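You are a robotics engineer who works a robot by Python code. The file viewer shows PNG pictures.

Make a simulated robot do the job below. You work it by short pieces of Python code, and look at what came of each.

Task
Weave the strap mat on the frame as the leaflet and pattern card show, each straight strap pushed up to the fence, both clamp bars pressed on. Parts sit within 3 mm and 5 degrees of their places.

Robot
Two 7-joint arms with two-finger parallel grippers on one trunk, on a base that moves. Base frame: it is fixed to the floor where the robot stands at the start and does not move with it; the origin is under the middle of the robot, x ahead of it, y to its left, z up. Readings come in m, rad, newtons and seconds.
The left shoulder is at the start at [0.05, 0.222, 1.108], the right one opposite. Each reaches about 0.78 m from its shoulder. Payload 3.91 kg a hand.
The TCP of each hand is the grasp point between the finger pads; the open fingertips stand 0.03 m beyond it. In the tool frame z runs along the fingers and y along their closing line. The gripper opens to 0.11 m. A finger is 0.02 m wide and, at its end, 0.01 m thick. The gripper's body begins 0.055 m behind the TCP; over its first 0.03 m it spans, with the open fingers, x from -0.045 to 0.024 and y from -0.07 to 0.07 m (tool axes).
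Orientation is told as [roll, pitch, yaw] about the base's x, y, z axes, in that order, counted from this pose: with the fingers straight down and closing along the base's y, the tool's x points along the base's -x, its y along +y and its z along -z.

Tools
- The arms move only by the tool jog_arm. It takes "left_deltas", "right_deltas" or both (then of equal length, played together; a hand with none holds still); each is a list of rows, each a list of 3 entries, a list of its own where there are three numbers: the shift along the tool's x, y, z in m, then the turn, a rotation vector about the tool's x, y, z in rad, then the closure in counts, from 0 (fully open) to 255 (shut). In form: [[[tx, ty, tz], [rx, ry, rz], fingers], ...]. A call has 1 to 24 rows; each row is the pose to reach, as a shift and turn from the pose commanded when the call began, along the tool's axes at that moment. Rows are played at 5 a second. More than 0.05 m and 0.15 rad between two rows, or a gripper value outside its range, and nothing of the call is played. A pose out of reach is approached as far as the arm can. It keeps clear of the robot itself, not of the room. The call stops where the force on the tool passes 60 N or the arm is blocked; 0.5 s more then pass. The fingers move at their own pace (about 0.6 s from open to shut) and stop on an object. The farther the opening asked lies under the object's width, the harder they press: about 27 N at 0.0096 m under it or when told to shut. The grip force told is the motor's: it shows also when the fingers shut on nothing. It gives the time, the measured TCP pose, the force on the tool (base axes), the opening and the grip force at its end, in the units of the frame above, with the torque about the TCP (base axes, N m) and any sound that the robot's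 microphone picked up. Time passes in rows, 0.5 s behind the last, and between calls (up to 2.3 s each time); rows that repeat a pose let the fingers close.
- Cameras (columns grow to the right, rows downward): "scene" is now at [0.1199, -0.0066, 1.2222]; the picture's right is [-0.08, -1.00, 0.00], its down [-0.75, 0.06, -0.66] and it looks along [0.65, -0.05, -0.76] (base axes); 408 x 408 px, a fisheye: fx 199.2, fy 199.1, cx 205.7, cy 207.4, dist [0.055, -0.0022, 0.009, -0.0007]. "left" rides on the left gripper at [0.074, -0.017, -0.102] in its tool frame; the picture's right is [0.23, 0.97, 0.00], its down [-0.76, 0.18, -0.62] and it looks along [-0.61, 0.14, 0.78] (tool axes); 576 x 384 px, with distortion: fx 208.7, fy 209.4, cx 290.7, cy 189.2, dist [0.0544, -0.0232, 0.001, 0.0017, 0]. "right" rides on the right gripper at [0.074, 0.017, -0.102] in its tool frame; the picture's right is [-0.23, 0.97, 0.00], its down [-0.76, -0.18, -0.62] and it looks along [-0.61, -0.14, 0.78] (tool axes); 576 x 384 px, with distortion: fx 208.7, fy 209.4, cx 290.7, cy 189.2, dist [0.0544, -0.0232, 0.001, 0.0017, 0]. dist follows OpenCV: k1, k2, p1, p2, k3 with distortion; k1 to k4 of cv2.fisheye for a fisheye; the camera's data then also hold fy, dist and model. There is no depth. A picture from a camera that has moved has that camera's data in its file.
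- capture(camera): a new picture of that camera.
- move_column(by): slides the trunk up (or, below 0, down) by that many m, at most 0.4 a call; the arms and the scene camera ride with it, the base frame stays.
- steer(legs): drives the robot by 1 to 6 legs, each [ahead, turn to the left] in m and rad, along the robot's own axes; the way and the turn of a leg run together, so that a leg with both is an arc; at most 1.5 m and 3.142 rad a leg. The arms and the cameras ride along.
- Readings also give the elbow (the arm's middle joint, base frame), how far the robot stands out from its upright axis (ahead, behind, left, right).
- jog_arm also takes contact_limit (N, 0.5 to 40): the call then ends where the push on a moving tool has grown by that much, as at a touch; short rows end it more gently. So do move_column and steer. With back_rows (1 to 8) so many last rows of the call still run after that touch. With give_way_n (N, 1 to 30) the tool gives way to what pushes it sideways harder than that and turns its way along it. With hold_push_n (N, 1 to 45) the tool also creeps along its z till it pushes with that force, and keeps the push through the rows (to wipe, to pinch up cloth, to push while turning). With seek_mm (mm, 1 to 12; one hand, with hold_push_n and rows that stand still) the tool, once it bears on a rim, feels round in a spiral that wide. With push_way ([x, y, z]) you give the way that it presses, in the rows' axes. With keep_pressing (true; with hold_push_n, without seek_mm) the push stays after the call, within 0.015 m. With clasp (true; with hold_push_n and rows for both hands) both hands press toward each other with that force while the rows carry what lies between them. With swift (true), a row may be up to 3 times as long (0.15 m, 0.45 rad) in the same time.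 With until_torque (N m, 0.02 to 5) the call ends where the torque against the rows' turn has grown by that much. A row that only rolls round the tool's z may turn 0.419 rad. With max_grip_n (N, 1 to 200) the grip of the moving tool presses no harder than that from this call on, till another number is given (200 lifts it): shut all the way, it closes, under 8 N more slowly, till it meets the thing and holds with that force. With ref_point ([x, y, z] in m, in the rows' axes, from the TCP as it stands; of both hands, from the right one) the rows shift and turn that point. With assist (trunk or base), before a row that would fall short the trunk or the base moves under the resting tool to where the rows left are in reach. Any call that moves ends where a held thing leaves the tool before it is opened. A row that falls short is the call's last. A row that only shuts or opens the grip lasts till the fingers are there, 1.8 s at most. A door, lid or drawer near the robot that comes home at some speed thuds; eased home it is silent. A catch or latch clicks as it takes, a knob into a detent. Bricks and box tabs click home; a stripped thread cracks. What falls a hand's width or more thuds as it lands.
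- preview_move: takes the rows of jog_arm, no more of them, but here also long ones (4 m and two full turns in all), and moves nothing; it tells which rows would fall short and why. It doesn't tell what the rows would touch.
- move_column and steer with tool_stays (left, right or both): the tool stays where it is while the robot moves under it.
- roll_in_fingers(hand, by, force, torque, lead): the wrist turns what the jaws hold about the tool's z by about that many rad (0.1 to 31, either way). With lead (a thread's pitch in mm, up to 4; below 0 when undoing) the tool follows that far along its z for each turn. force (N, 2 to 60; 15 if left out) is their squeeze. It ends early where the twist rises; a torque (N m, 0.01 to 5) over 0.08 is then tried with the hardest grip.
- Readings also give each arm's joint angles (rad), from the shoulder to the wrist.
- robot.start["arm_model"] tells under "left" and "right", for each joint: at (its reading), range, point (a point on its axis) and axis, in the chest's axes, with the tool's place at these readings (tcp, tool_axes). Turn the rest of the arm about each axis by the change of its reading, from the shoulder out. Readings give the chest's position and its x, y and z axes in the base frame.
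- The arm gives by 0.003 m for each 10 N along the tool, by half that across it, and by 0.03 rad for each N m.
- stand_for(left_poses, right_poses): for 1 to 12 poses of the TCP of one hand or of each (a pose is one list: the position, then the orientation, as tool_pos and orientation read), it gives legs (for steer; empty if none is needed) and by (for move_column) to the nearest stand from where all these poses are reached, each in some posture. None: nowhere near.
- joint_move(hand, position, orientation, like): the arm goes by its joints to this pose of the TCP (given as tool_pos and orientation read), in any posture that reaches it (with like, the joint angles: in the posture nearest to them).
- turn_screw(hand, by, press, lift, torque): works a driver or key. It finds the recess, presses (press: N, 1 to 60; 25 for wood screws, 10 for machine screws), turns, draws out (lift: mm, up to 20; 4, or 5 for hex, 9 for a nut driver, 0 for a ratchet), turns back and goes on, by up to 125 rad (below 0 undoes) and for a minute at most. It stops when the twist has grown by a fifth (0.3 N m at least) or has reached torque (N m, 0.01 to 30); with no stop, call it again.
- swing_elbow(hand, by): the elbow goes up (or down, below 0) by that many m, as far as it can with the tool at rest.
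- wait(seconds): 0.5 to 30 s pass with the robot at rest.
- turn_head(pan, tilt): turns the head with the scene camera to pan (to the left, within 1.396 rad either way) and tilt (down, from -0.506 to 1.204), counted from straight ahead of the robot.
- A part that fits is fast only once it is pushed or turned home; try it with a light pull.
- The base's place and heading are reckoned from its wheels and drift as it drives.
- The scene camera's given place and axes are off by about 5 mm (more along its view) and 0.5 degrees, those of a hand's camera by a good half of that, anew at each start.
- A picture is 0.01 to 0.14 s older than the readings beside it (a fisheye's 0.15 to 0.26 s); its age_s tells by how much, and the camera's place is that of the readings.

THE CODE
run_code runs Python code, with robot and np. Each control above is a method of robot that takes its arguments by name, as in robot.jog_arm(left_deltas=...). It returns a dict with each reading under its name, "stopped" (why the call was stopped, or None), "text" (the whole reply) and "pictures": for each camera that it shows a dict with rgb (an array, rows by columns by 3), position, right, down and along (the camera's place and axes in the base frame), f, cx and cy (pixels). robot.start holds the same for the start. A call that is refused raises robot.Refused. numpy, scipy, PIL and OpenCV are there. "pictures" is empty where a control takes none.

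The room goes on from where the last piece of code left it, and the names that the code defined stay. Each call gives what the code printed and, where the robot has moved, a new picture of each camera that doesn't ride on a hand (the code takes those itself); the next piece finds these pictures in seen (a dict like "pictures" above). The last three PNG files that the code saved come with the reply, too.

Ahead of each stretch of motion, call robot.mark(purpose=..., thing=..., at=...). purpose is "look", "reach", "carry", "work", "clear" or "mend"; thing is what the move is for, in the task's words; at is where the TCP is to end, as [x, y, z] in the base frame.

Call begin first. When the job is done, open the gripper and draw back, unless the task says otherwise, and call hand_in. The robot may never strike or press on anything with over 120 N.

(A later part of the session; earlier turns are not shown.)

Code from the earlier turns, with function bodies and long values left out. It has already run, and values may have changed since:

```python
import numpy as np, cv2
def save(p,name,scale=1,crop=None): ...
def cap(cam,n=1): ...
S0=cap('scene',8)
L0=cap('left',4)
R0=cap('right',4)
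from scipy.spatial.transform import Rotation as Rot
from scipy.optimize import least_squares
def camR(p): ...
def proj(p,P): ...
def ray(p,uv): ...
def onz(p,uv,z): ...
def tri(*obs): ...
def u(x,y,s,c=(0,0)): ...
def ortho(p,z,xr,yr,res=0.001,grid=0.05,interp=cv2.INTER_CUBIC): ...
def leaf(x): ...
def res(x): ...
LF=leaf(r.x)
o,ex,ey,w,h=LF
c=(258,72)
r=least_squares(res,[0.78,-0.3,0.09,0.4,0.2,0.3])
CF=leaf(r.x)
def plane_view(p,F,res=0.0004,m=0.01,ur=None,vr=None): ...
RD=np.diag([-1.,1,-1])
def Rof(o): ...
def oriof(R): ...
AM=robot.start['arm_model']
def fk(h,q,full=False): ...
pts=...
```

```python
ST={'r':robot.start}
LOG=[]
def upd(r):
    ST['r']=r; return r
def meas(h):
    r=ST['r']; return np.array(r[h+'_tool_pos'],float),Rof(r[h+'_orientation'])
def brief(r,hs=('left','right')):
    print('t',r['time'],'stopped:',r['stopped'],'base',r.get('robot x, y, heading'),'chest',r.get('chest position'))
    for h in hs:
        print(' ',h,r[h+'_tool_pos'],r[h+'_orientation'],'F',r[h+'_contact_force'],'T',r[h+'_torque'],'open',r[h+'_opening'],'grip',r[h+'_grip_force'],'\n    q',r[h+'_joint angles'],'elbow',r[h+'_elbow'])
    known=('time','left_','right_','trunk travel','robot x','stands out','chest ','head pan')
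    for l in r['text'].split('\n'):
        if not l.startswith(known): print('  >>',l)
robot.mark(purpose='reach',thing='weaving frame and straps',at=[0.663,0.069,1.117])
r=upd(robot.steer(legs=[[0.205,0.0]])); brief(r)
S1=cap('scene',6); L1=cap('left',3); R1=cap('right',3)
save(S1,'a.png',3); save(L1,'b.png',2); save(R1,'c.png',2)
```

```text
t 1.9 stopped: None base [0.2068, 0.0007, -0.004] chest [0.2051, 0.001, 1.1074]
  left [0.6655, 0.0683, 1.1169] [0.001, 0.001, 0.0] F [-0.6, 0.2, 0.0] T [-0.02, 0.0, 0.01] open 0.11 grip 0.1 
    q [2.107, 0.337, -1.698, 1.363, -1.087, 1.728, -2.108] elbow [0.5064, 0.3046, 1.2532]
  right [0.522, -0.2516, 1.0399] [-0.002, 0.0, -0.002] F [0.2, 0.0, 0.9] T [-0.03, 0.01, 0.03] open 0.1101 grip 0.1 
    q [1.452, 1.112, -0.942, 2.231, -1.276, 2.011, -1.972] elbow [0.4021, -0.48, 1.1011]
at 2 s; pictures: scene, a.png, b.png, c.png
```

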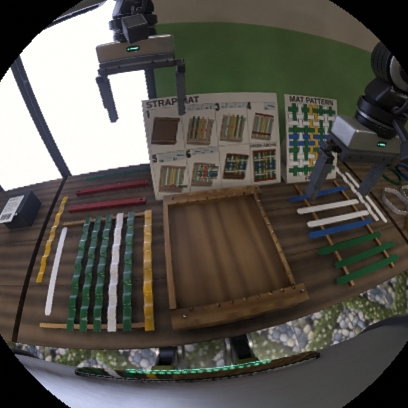

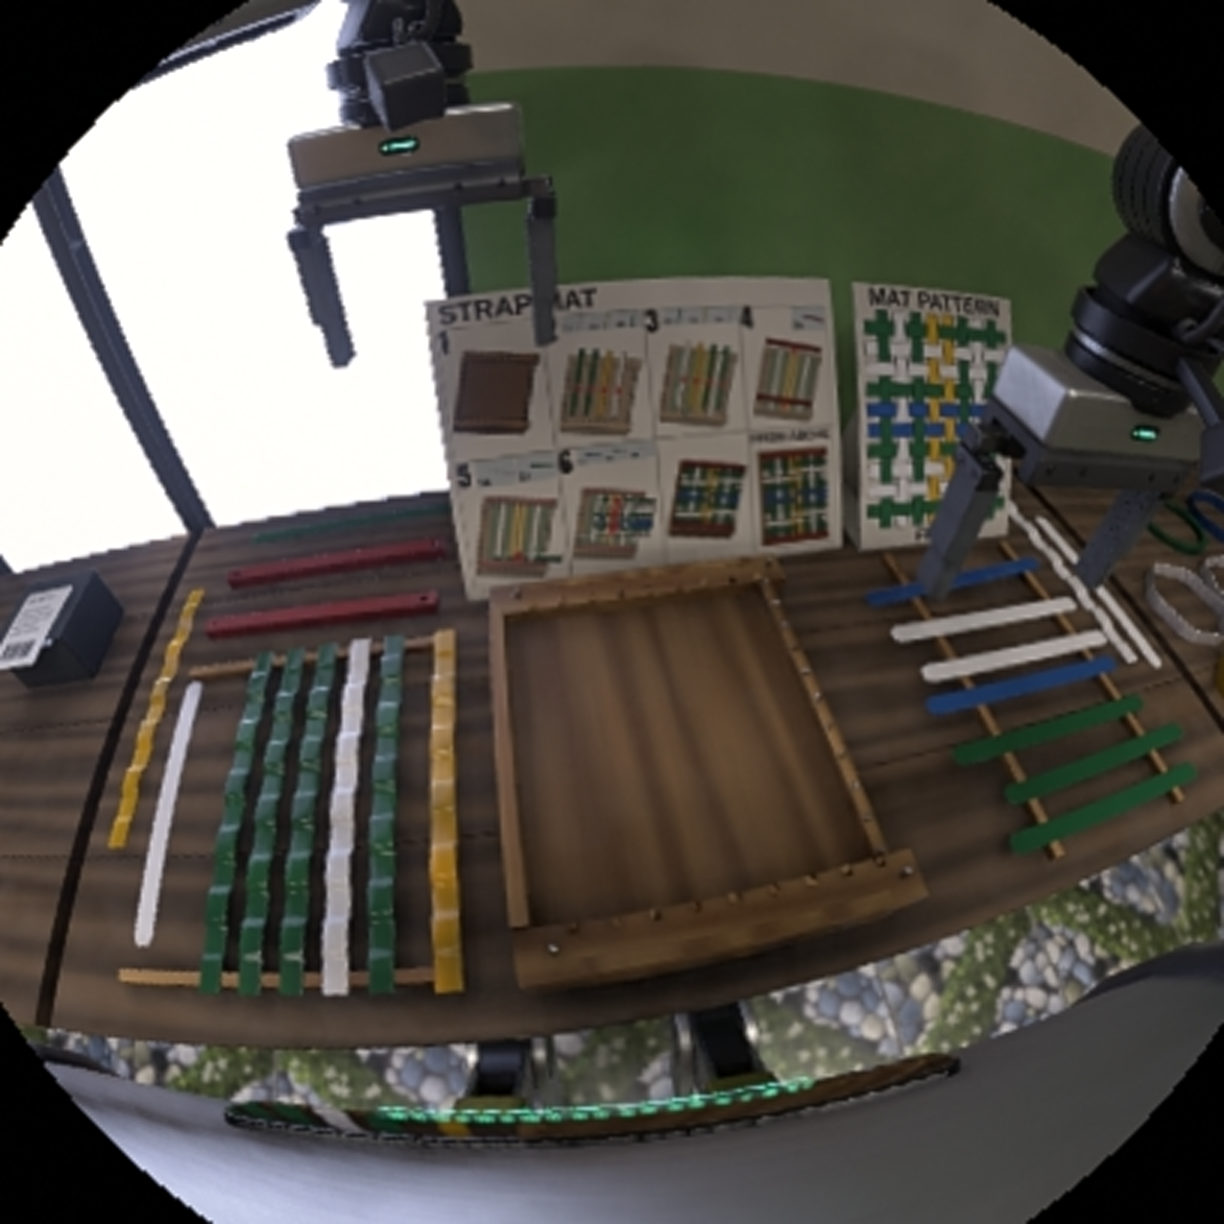

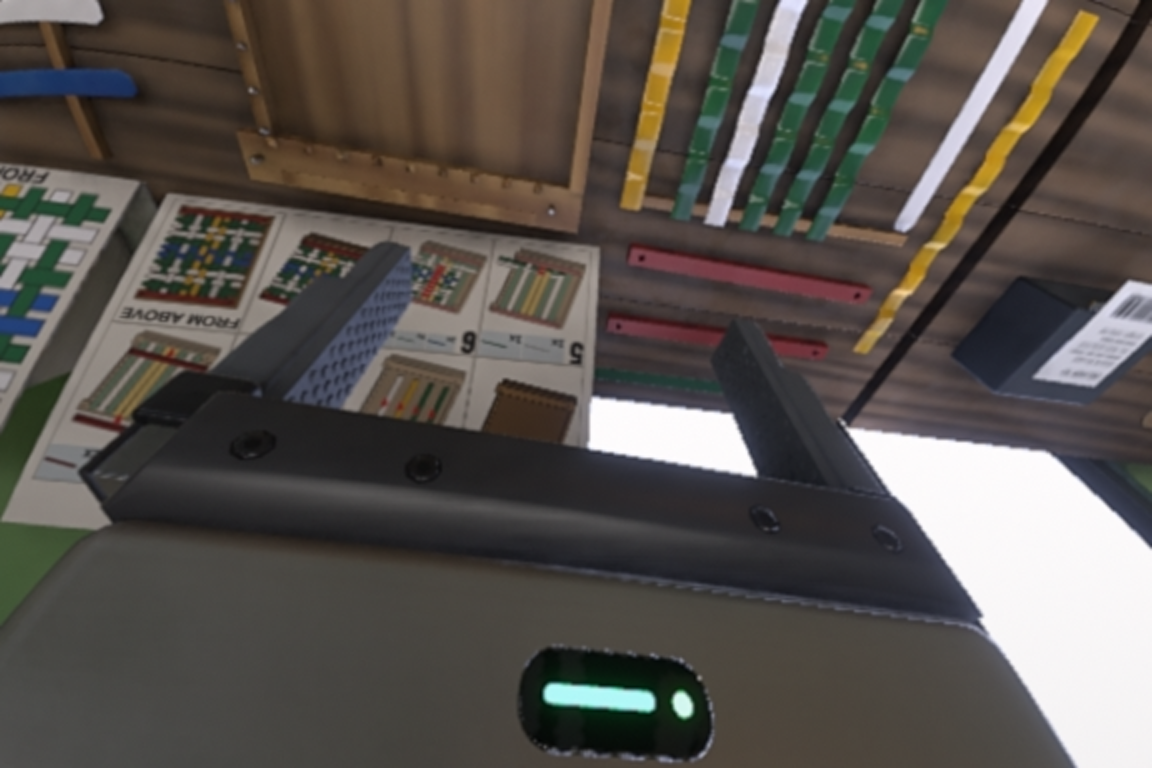

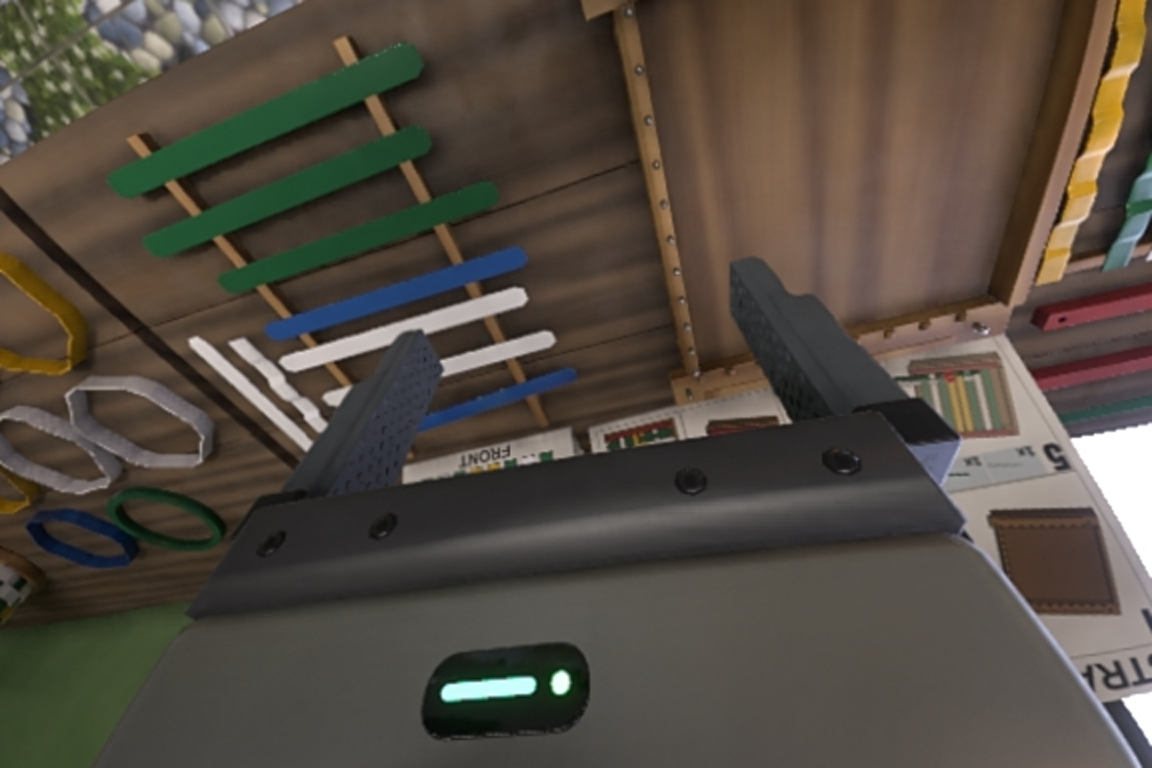

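```python
def enh(im,g=1.5): return np.clip(im.astype(np.float32)*g,0,255).astype(np.uint8)
save(enh(plane_view(S1,LF,0.00035)),'a.png')
save(enh(plane_view(L1,LF,0.00035),1.3),'b.png')
save(enh(plane_view(R1,LF,0.00035),1.3),'c.png')
```

```text
at 2 s; pictures: a.png, b.png, c.png
```

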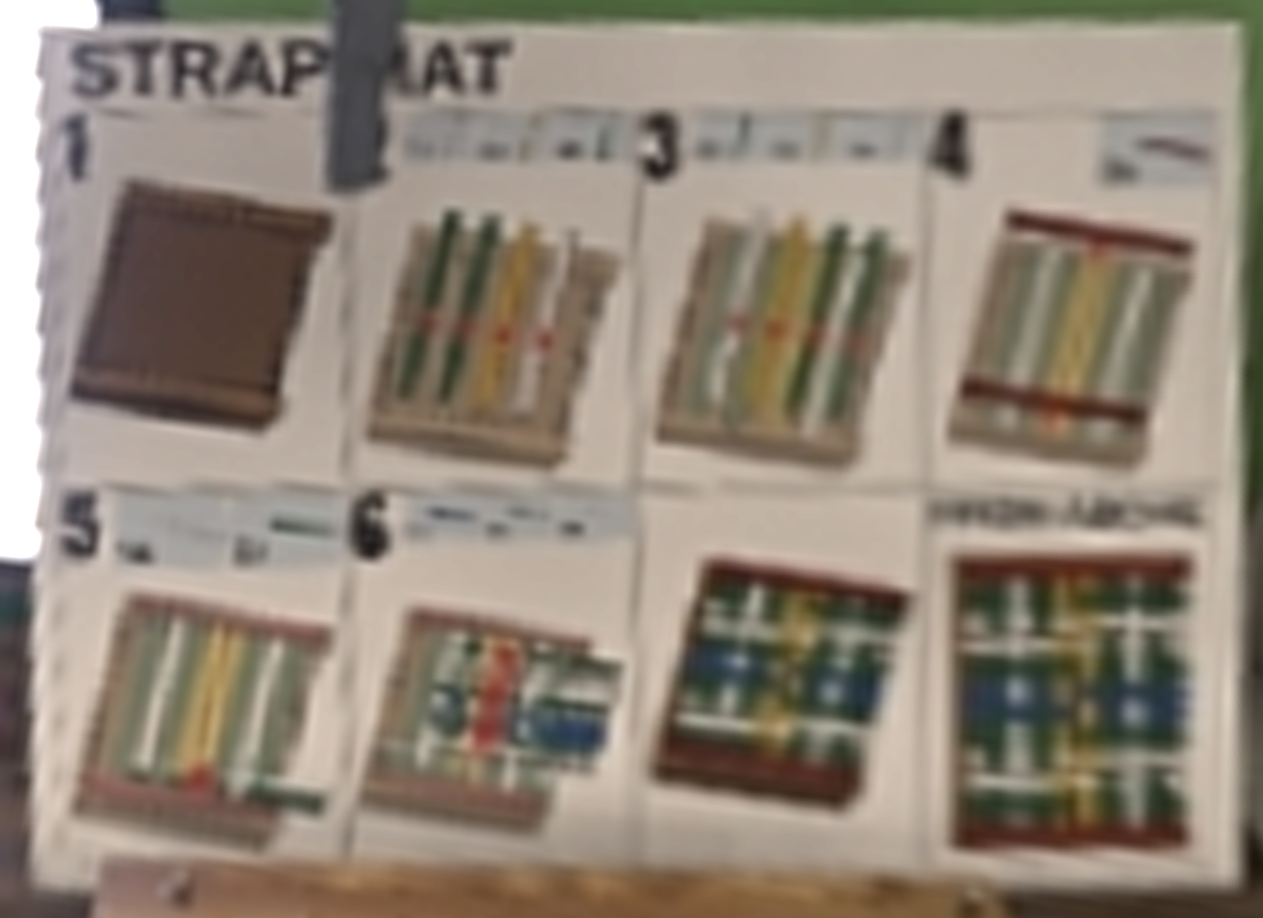

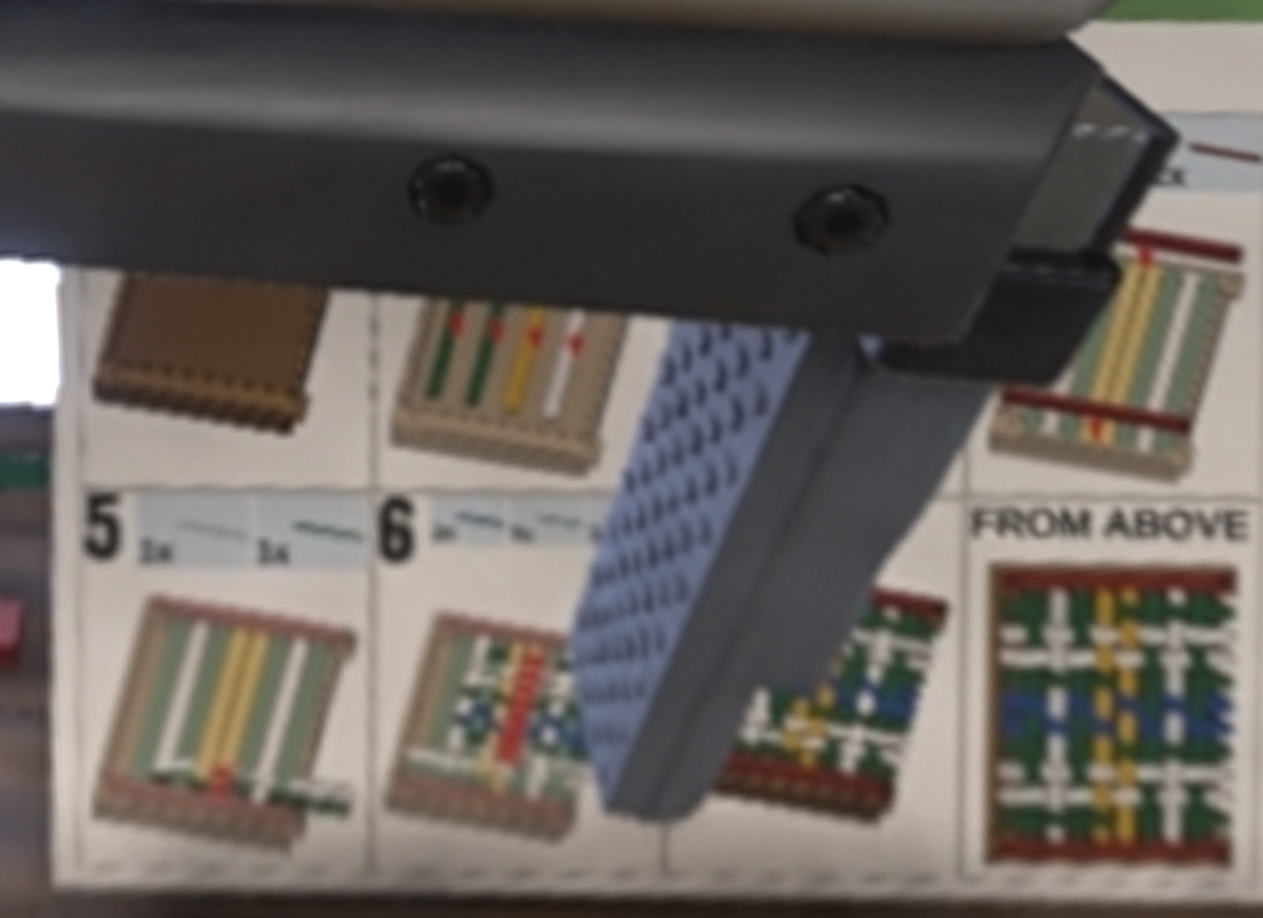

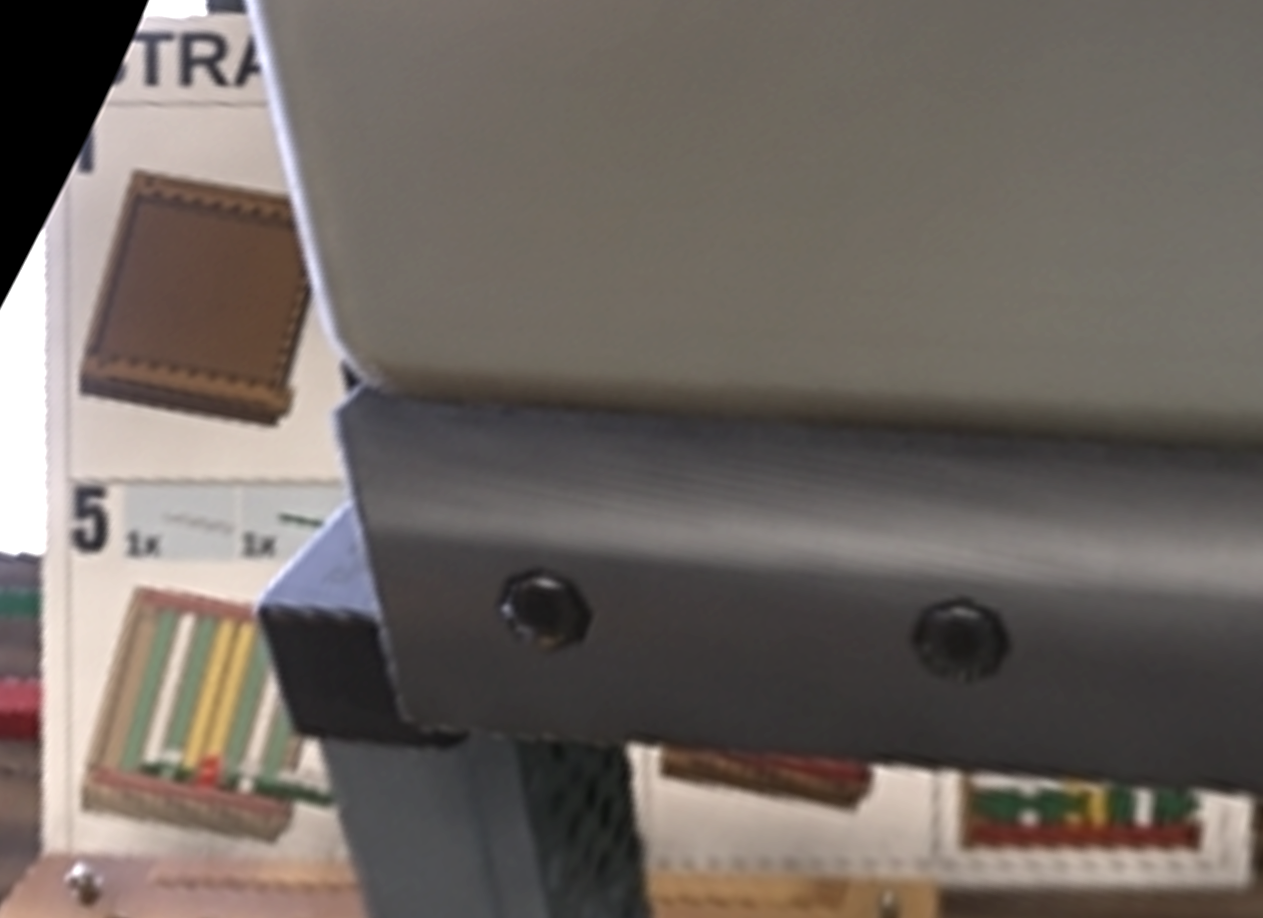

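```python
save(R1,'a.png',4,(280,0,576,220))
save(L1,'b.png',5,(105,0,345,135))
save(L1,'c.png',5,(300,0,560,215))
```

```text
at 2 s; pictures: a.png, b.png, c.png
```

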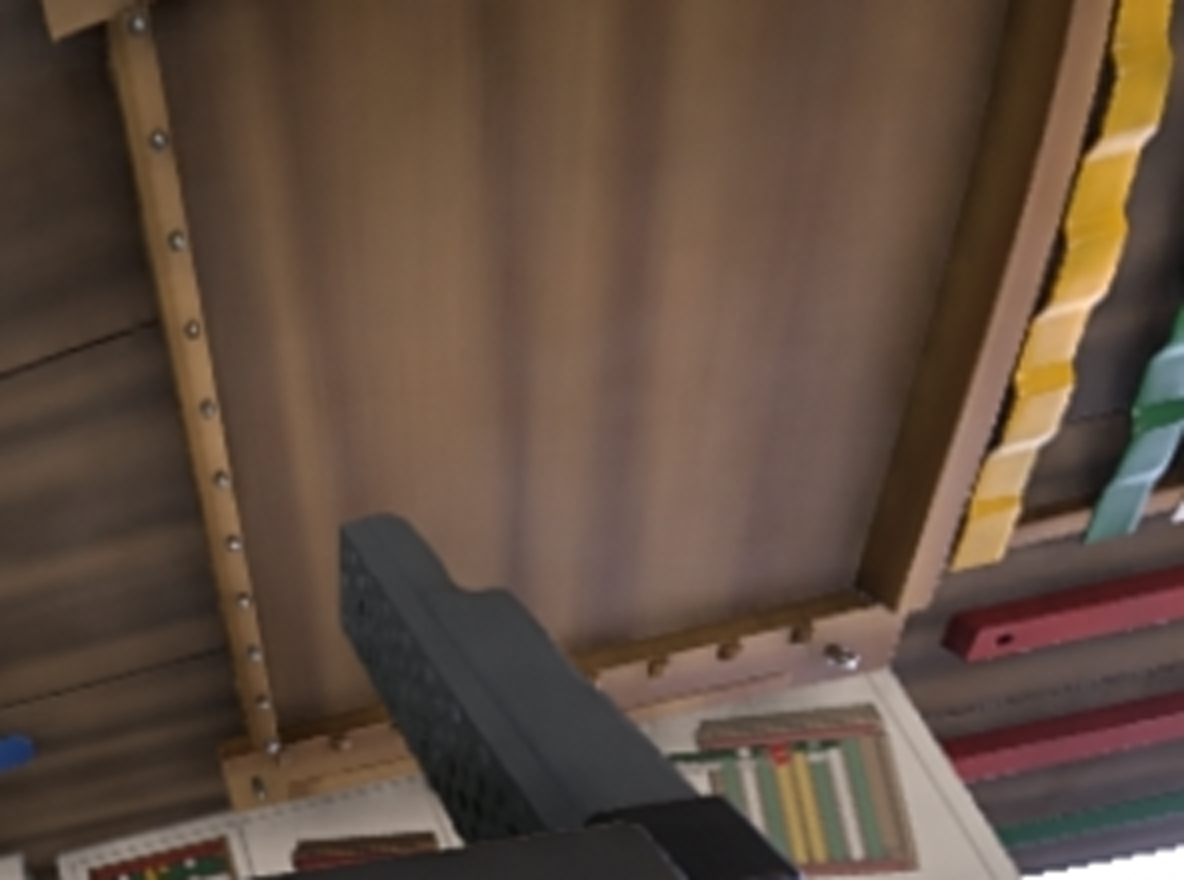

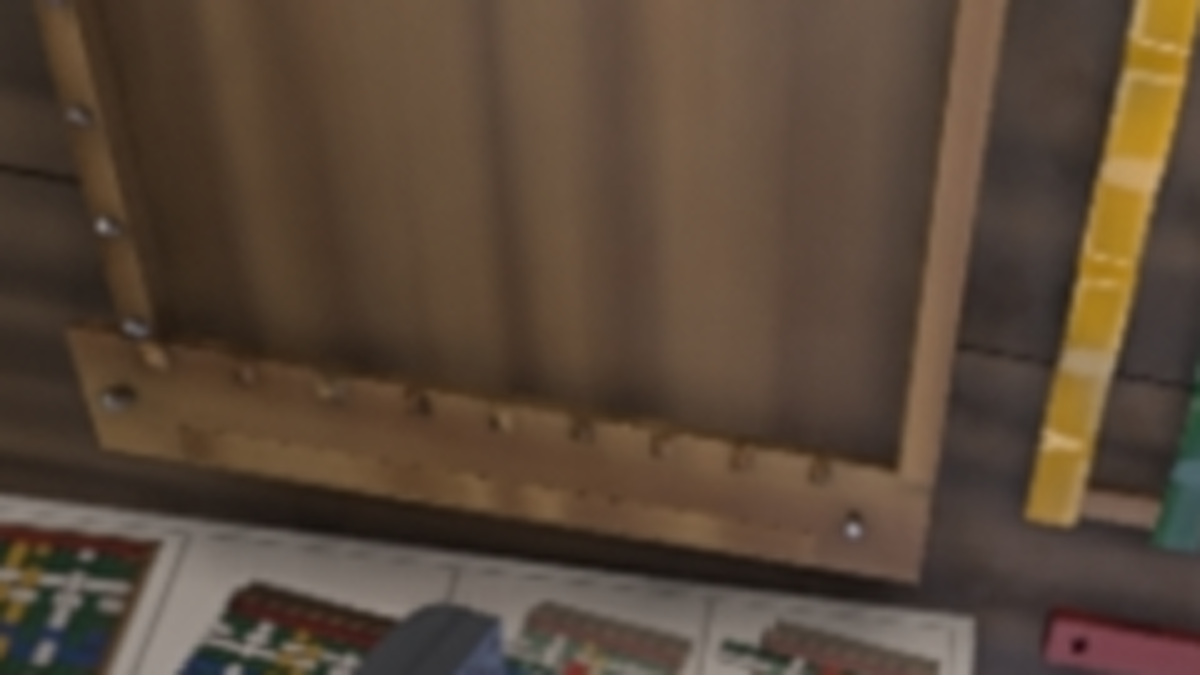

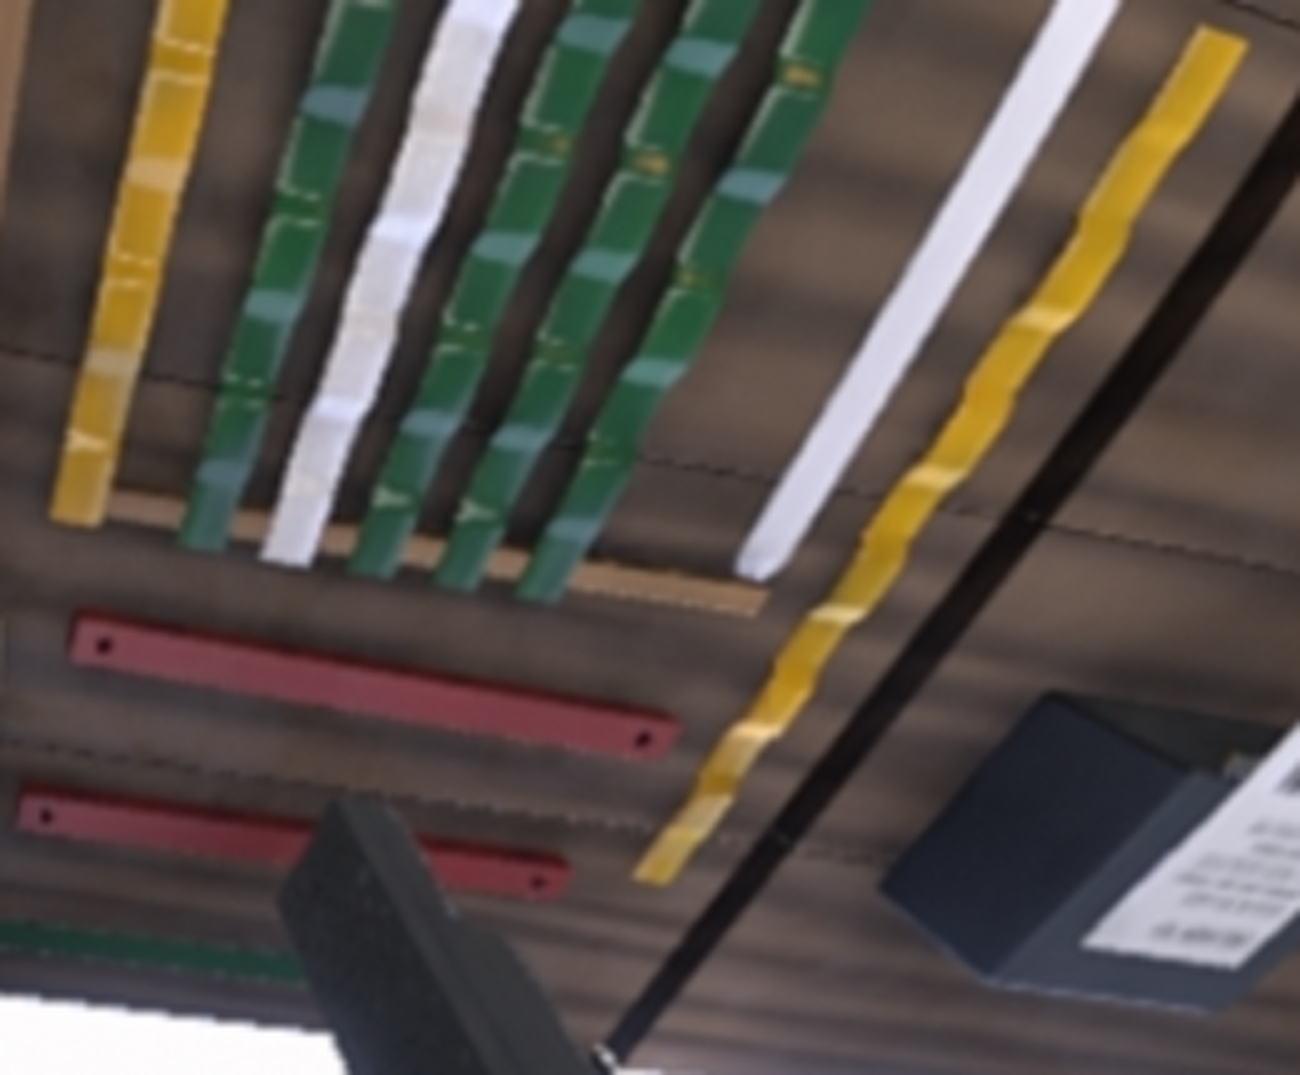

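```python
save(R0,'a.png',5,(305,55,576,230))
save(L0,'b.png',5,(80,0,340,205))
save(enh(S1['rgb'],1.3),'c.png',8,(28,185,175,345))
```

```text
at 2 s; pictures: a.png, b.png, c.png
```

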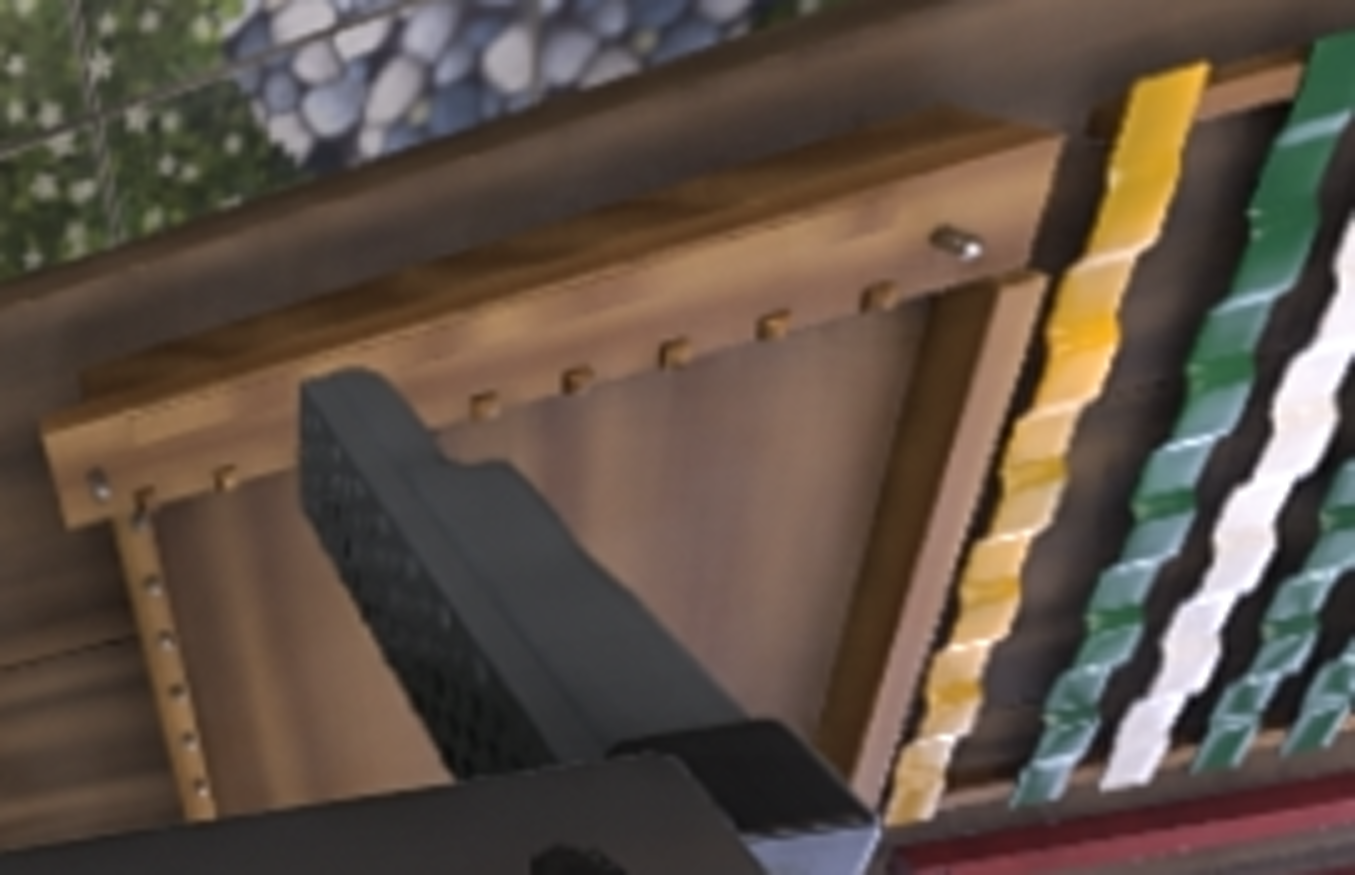

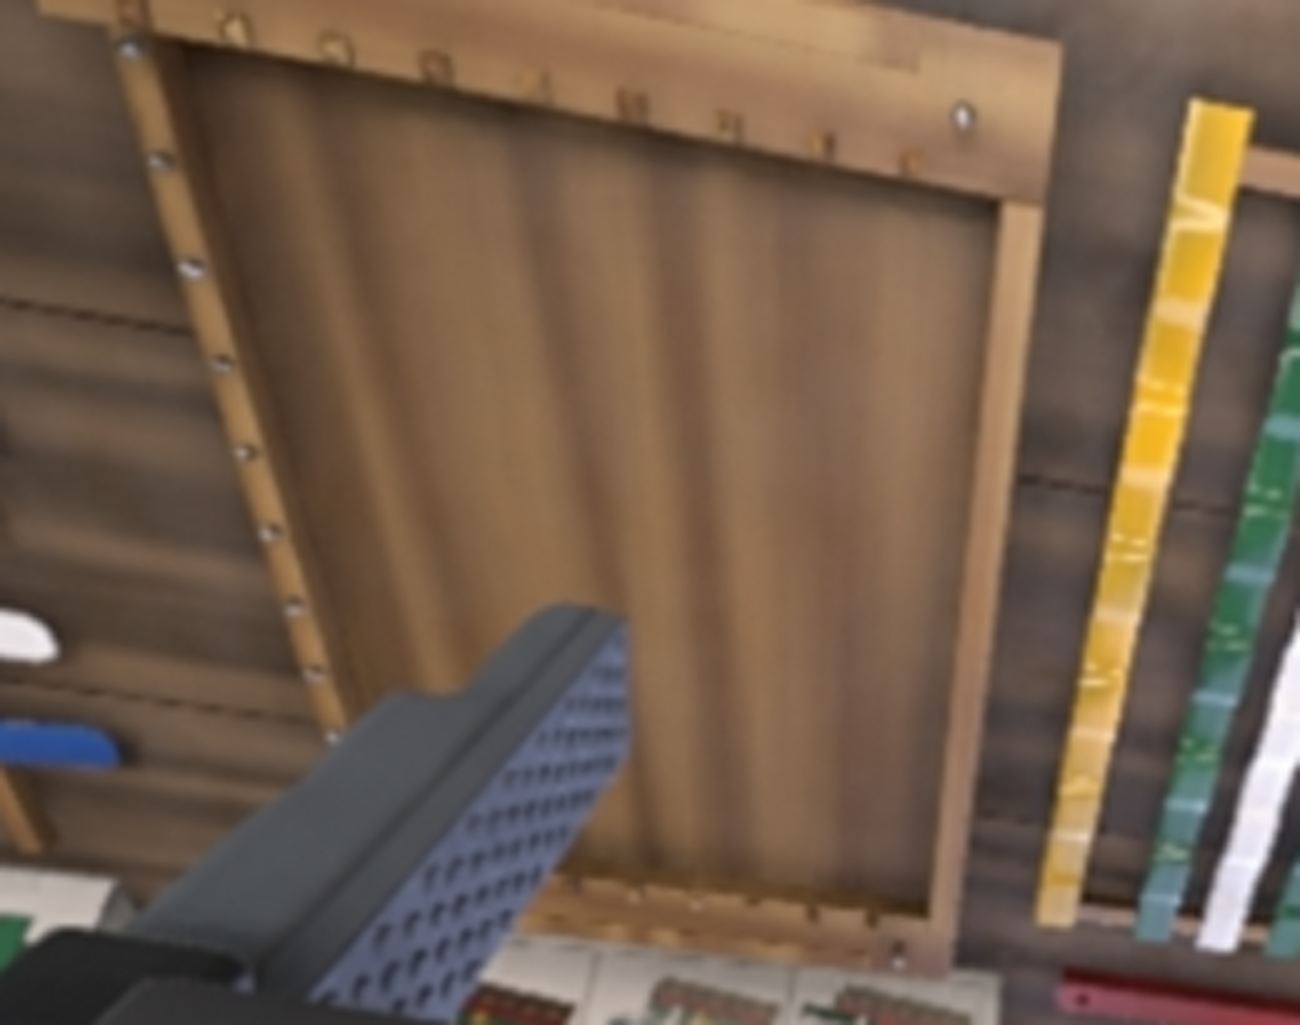

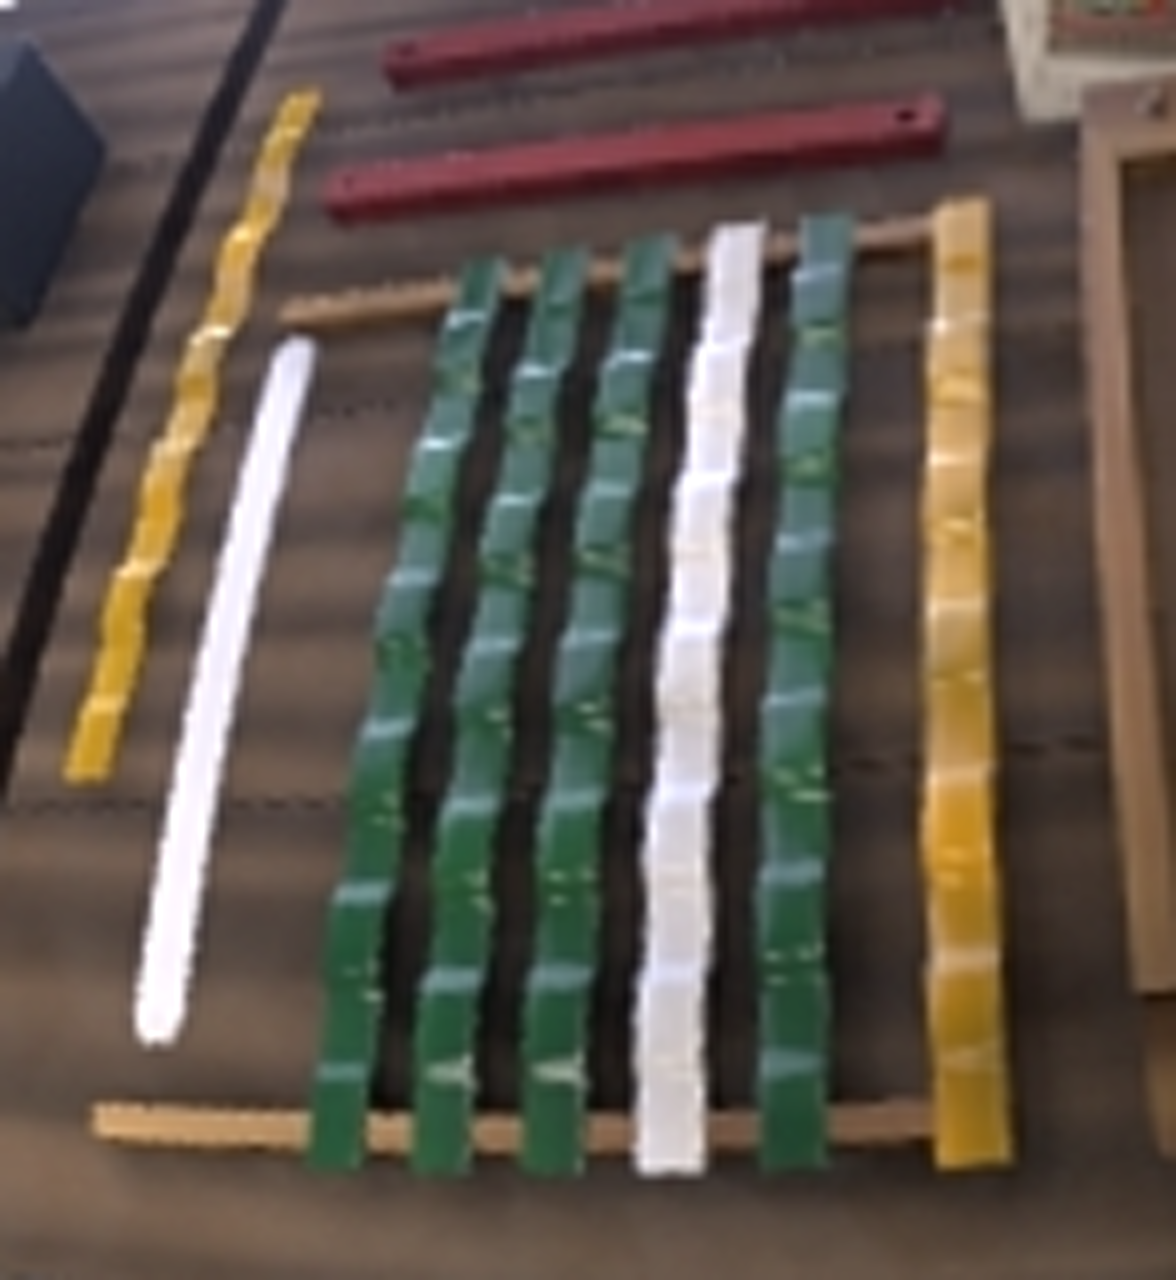

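```python
PICS={'S0':(S0,'scene',0),'L0':(L0,'left',0),'R0':(R0,'right',0),'S1':(S1,'scene',1),'L1':(L1,'left',1),'R1':(R1,'right',1)}
OBS=[]
def add(pic,s,c,d,sig=0.5):
    for k,v in d.items(): OBS.append((pic,k,np.array(u(v[0],v[1],s,c)),sig))
add('R1',4,(280,0),{**{'g%d'%i:v for i,v in enumerate([(138,22),(158,140),(178,241),(193,329),(208,408),(222,479),(234,542),(245,601),(254,654),(263,703),(273,748)])},'BL':(848,659),'BL0':(832,652),'BR':(262,792),'b0':(802,634),'b1':(731,651),'b2':(658,668),'b7':(340,743)})
add('L1',5,(105,0),{'g10':(135,327),'g9':(105,226),'g8':(76,115),'BR':(113,398),'BL':(853,527),**{'b%d'%i:v for i,v in enumerate([(820,470),(741,457),(661,444),(581,431),(499,418),(417,404),(331,390),(246,376),(155,359)])}})
add('R0',5,(305,55),{'FL':(970,248),'FL0':(940,235),'FR':(101,490),**{'g%d'%i:v for i,v in enumerate([(141,517),(153,583),(167,641),(178,692),(189,741),(200,788)])},'f0':(882,298),'f1':(775,327),'f2':(677,355),'f3':(578,381),'f4':(486,407),'f7':(225,480)})
add('L0',5,(80,0),{'FL':(962,119),'BL':(899,960),**{'g%d'%i:v for i,v in enumerate([(128,47),(158,160),(190,268),(219,363),(243,452),(268,533),(292,607),(314,675),(332,737)])},**{'f%d'%i:v for i,v in enumerate([(910,163),(821,145),(729,125),(632,105),(535,87),(436,68),(336,48),(233,28),(131,10)])}})
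# free points
add('R1',4,(280,0),{'yfR':(950,571),'yfL':(1003,563),'h1R':(1004,639)})
add('L1',5,(300,0),{'yfR':(50,521),'yfL':(101,528),'h1R':(104,645),'h1L':(643,739),'h2R':(46,817),'h2L':(538,882),'lyfR':(634,880),'lyfL':(667,885),'lynR':(1198,24),'lynL':(1249,41)})
add('R0',5,(305,55),{'ynR':(1134,79),'ynL':(1209,60),'yfR':(886,826),'yfL':(933,819),'cFL':(1063,137),'cFR':(40,433)})
add('L0',5,(80,0),{'ynR':(1191,97),'ynL':(1255,111),'yfR':(1036,924),'yfL':(1074,928),'h1R':(1082,1000),'cFL':(1062,43)})
add('L0',5,(270,10),{'lynR':(911,581),'lynL':(951,590)})
add('S1',8,(28,185),{'ynR':(1012,1167),'ynL':(934,1169),'yfR':(990,197),'yfL':(935,203),'h1R':(906,117),'h1L':(347,186),'h2L':(406,52),'lynR':(108,782),'lynL':(62,780),'lyfR':(323,88),'lyfL':(288,93)})
add('S0',5,(40,130),{'ynR':(585,584),'ynL':(548,586),'yfR':(587,185),'yfL':(559,188),'h1R':(545,153),'FL':(706,494),'FR':(1182,431),'lynR':(112,467),'lynL':(89,466)})
add('S1',3,(0,0),{'FL':(552,947),'FR':(911,872),'cFR':(929,896),'cFL':(519,988)},0.7)
FPAR=dict(x=0.56,y=-0.08,yaw=0.09,z=0.82,pitch=0.026,gp=0.027,gv=-0.12,gz=0.008,pu=0.143,pz=0.006,pv=0.0,cu=0.155,cv=0.12,cz=0.018)
def fpoint(k,F):
    if k[0]=='g' and k[1:].isdigit(): l=[(int(k[1:])-5)*F['gp'],F['gv'],F['gz']]
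    elif k[0] in 'fb' and k[1:].isdigit(): l=[F['pu']*(1 if k[0]=='b' else -1),(4-int(k[1:]))*F['pitch']+F['pv'],F['pz']]
    elif k[:2] in('FL','FR','BL','BR'): l=[F['cu']*(1 if k[0]=='B' else -1),F['cv']*(1 if k[1]=='L' else -1),0 if k.endswith('0') else F['cz']]
    else: return None
    c,s=np.cos(F['yaw']),np.sin(F['yaw'])
    return np.array([F['x']+c*l[0]-s*l[1],F['y']+s*l[0]+c*l[1],F['z']+l[2]])
CAL={c:np.zeros(6) for c in('scene','left','right')}
BASE={0:np.zeros(3),1:np.zeros(3)}
def corr(p,cam,cal=None,base=None,dn=None):
    cal=CAL[cam] if cal is None else cal
    R=camR(p).T; pos=p['position']+R@cal[:3]; R=R@Rot.from_rotvec(cal[3:]).as_matrix()
    if dn is not None:
        pos=pos+dn[:3]; R=Rot.from_rotvec(dn[3:]).as_matrix()@R
    if base is not None:
        Z=Rot.from_rotvec([0,0,base[2]]).as_matrix(); c0=np.array([0.2,0,0]); pos=Z@(pos-c0)+c0+np.array([base[0],base[1],0]); R=Z@R
    q=dict(p); q['position']=pos; q['right'],q['down'],q['along']=R.T; return q
PTS={}; DN={}
def ba(verbose=True):
    global FPAR
    fk_=list(FPAR); free=sorted({o[1] for o in OBS if fpoint(o[1],FPAR) is None})
    free=[k for k in free if len({o[0] for o in OBS if o[1]==k})>1]
    obs=[o for o in OBS if o[1] in free or fpoint(o[1],FPAR) is not None]
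    pics=sorted({o[0] for o in obs}); bs=[b for b in BASE if b!=1]
    for k in free:
        if k not in PTS: PTS[k]=tri(*[(corr(PICS[o[0]][0],PICS[o[0]][1]),o[2]) for o in obs if o[1]==k])[0]
    x0=np.concatenate([[FPAR[k] for k in fk_]]+[CAL[c] for c in CAL]+[BASE[b] for b in bs]+[DN.get(p,np.zeros(6)) for p in pics]+[PTS[k] for k in free])
    def unpack(x):
        i=len(fk_); F=dict(zip(fk_,x[:i])); C={}
        for c in CAL: C[c]=x[i:i+6]; i+=6
        B={1:np.zeros(3)}
        for b in bs: B[b]=x[i:i+3]; i+=3
        D={}
        for p in pics: D[p]=x[i:i+6]; i+=6
        P={}
        for k in free: P[k]=x[i:i+3]; i+=3
        return F,C,B,D,P
    byp={p:[o for o in obs if o[0]==p] for p in pics}
    def f(x,det=False):
        F,C,B,D,P=unpack(x); out=[]; dd={}
        for p in pics:
            pic,cam,b=PICS[p]; q=corr(pic,cam,C[cam],B[b],D[p])
            X=np.array([P[o[1]] if o[1] in P else fpoint(o[1],F) for o in byp[p]])
            e=proj(q,X)-np.array([o[2] for o in byp[p]]); dd[p]=e
            e=e/np.array([o[3] for o in byp[p]])[:,None]
            n=np.linalg.norm(e,axis=1,keepdims=True); e=e*np.sqrt(np.minimum(1,2/np.maximum(n,1e-9)))
            out.append(e.ravel()); out.append(D[p]/np.array([.0004]*3+[.0012]*3))
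        for c in C: out.append(C[c]/(np.array([.004,.004,.007]+[.007]*3)*(1 if c=='scene' else 0.55)))
        for b in bs: out.append(B[b]/np.array([.004,.003,.006]))
        return dd if det else np.concatenate(out)
    r=least_squares(f,x0,x_scale=0.001)
    F,C,B,D,P=unpack(r.x); FPAR=F; CAL.update(C); BASE.update(B); DN.update(D); PTS.update(P)
    cov=np.linalg.pinv(r.jac.T@r.jac); sF,sC,_,_,_=unpack(np.sqrt(np.diag(cov)))
    if verbose:
        print({k:'%.4f±%.4f'%(F[k],sF[k]) for k in F})
        for c in C: print(c,C[c],sC[c])
        print(BASE)
        for p,e in f(r.x,True).items(): print(p,'rms %.2f'%np.sqrt((e**2).mean()),[(o[1],np.round(x,1).tolist()) for o,x in zip(byp[p],e) if np.abs(x).max()>1.0],D[p])
    return r
def P_(n): 
    pic,cam,b=PICS[n]; return corr(pic,cam,None,BASE[b],DN.get(n))
r_=ba()
for k in PTS: print(k,PTS[k])
```

```text
{'x': '0.5663±0.0022', 'y': '-0.0828±0.0017', 'yaw': '0.0791±0.0027', 'z': '0.8233±0.0042', 'pitch': '0.0271±0.0002', 'gp': '0.0271±0.0002', 'gv': '-0.1127±0.0010', 'gz': '0.0023±0.0010', 'pu': '0.1434±0.0013', 'pz': '0.0019±0.0008', 'pv': '-0.0004±0.0003', 'cu': '0.1565±0.0014', 'cv': '0.1222±0.0011', 'cz': '0.0097±0.0008'}
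scene [ 0.0021 -0.0004  0.0017  0.0027  0.0023  0.0038] [0.0021 0.0022 0.0029 0.0034 0.0035 0.0031]
left [ 0.0007  0.0008  0.0023 -0.0013  0.0025 -0.003 ] [0.0018 0.0018 0.0026 0.0026 0.0027 0.0025]
right [-0.0005 -0.0006 -0.0021 -0.0006 -0.0033  0.0001] [0.002  0.0017 0.0026 0.0025 0.0027 0.0025]
{0: array([0.0037, 0.0007, 0.0003]), 1: array([0., 0., 0.])}
L0 rms 0.23 [] [ 0.0002  0.      0.0001  0.0004 -0.0005  0.0006]
L1 rms 0.28 [] [-0.0002  0.     -0.0001 -0.0004  0.0004 -0.0002]
R0 rms 0.30 [('g0', [-0.3, 1.0])] [-0.0001  0.0001  0.      0.0002  0.0001 -0.0004]
R1 rms 0.25 [] [ 0.0001 -0.0001 -0.     -0.0004 -0.0001  0.0002]
S0 rms 0.25 [] [-0.     -0.0001  0.0001 -0.0004  0.0001  0.    ]
S1 rms 0.28 [('FR', [-1.0, -0.1])] [ 0.      0.0001 -0.0001  0.0004 -0.0002 -0.0001]
cFL [0.3789 0.0499 0.8228]
cFR [ 0.4018 -0.2342  0.8201]
h1L [0.7405 0.4017 0.7887]
h1R [0.7503 0.1532 0.7936]
h2L [0.821  0.4028 0.7873]
lyfL [0.8127 0.4723 0.7783]
lyfR [0.8131 0.4531 0.7793]
lynL [0.483  0.4424 0.7813]
lynR [0.4841 0.4254 0.778 ]
yfL [0.7066 0.1373 0.7918]
yfR [0.7077 0.1175 0.7914]
ynL [0.3794 0.113  0.7904]
ynR [0.3804 0.0929 0.7905]
at 2 s; pictures: none, as the robot has not moved
```

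```python
from scipy.spatial.transform import Slerp
from scipy.ndimage import gaussian_filter1d
CMD={h:meas(h) for h in('left','right')}; GRIP={'left':0,'right':0}
def cnt(w): return float(np.clip(255*(1-w/0.11),0,255))
def Ryaw(y,p=0,r=0): return Rof([r,p,y])
def plan(start,wps,v=0.045,w=0.13,blend=0.6,nmin=1,ease=True):
    Ps=[start[0]]+[np.array(a[0],float) for a in wps]; Rs=[start[1]]+[a[1] for a in wps]
    L=[0]
    for i in range(len(wps)):
        vv=wps[i][2] if len(wps[i])>2 else v
        L.append(L[-1]+max(np.linalg.norm(Ps[i+1]-Ps[i])/vv,Rot.from_matrix(Rs[i].T@Rs[i+1]).magnitude()/w,1e-3))
    L=np.array(L); T=L[-1]; dt=0.02
    pad=(2*blend if (ease and T>1.5) else 0)
    n=max(int(np.ceil(T+pad-1e-6)),nmin)
    ts=np.arange(-4,T+4,dt); tc=np.clip(ts,0,T)
    P=np.stack([np.interp(tc,L,np.array(Ps)[:,k]) for k in range(3)],1)
    Q=Slerp(L,Rot.from_matrix(np.array(Rs)))(tc).as_quat()
    for i in range(1,len(Q)):
        if Q[i]@Q[i-1]<0: Q[i]*=-1
    if pad>0:
        P=gaussian_filter1d(P,blend/dt,axis=0,mode='nearest'); Q=gaussian_filter1d(Q,blend/dt,axis=0,mode='nearest')
    out=[]
    for k in range(1,n+1):
        t=-pad/2+(T+pad)*k/n; i=int(round((t+4)/dt))
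        out.append((P[i],Rot.from_quat(Q[i]).as_matrix()))
    out[-1]=(Ps[-1],Rs[-1])
    return out
def torows(start,poses,grips):
    p0,R0_=start
    return [[(R0_.T@(p-p0)).tolist(),Rot.from_matrix(R0_.T@R).as_rotvec().tolist(),float(g)] for (p,R),g in zip(poses,grips)]
def gsched(h,grip,n,gfrom=0.0):
    if grip is None: return [GRIP[h]]*n
    if isinstance(grip,list): return (grip+[grip[-1]]*n)[:n]
    return [GRIP[h] if (i+1)/n<gfrom else grip for i in range(n)]
def pv(h,wps,start=None,**kw):
    s=CMD[h]; poses=[(np.array(a[0],float),a[1]) for a in wps]
    r=robot.preview_move(**{h+'_deltas':torows(s,poses,[GRIP[h]]*len(poses))}); print(r['text']); return r
def run(h,poses,grips,quiet=False,**kw):
    for i in range(0,len(poses),24):
        ps=poses[i:i+24]; gs=grips[i:i+24]
        r=upd(robot.jog_arm(**{h+'_deltas':torows(CMD[h],ps,gs)},**kw))
        GRIP[h]=gs[-1]
        if r['stopped']:
            CMD[h]=meas(h); break
        CMD[h]=ps[-1]
    m=meas(h); e=m[0]-CMD[h][0]; er=Rot.from_matrix(m[1]@CMD[h][1].T).as_rotvec()
    LOG.append((r['time'],h,CMD[h],m,r[h+'_contact_force'],r[h+'_joint angles']))
    if not quiet: brief(r,(h,)); print('   rows',len(poses),'err mm',np.round(e*1000,1),'mrad',np.round(er*1000,1))
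    return r
def mv(h,wps,grip=None,gfrom=0.0,v=0.045,w=0.13,blend=0.6,nmin=1,hold=0,quiet=False,**kw):
    poses=plan(CMD[h],wps,v,w,blend,nmin); poses+= [poses[-1]]*hold
    return run(h,poses,gsched(h,grip,len(poses),gfrom),quiet,**kw)
def shot(name,cam,n=3,b=1):
    p=cap(cam,n); p['tool']={h:meas(h) for h in('left','right')}; p['cmd']=dict(CMD); PICS[name]=(p,cam,CURB); return p
CURB=1
YAW=0.079
def F2W(l):
    F=FPAR; c,s=np.cos(F['yaw']),np.sin(F['yaw'])
    l=np.asarray(l,float)
    return np.stack([F['x']+c*l[...,0]-s*l[...,1],F['y']+s*l[...,0]+c*l[...,1],F['z']+l[...,2]],-1)
def W2F(P):
    F=FPAR; c,s=np.cos(F['yaw']),np.sin(F['yaw']); d=np.asarray(P,float)-np.array([F['x'],F['y'],F['z']])
    return np.stack([c*d[...,0]+s*d[...,1],-s*d[...,0]+c*d[...,1],d[...,2]],-1)
pv('left',[([0.69,0.02,0.95],Ryaw(YAW)),([0.47,0.08,0.93],Ryaw(YAW)),([0.53,0.24,0.87],Ryaw(YAW)),([0.53,0.24,0.82],Ryaw(YAW)),([0.55,0.01,0.85],Ryaw(YAW)),([0.57,-0.18,0.85],Ryaw(YAW))])
save(ortho(P_('S1'),0.791,(0.35,0.92),(0.05,0.5),0.0005),'a.png')
save(ortho(P_('L0'),0.791,(0.35,0.92),(0.05,0.5),0.0005),'b.png')
```

```text
left hand would fall short: row 6 (row 6: the arm would meet the other arm; short by 0.011 m and 0.0 rad; the last pose is in reach with the trunk moved by 0.05 m; with assist the robot looks for a place from which the rows are in reach)
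at 2 s; pictures: scene, a.png, b.png
```

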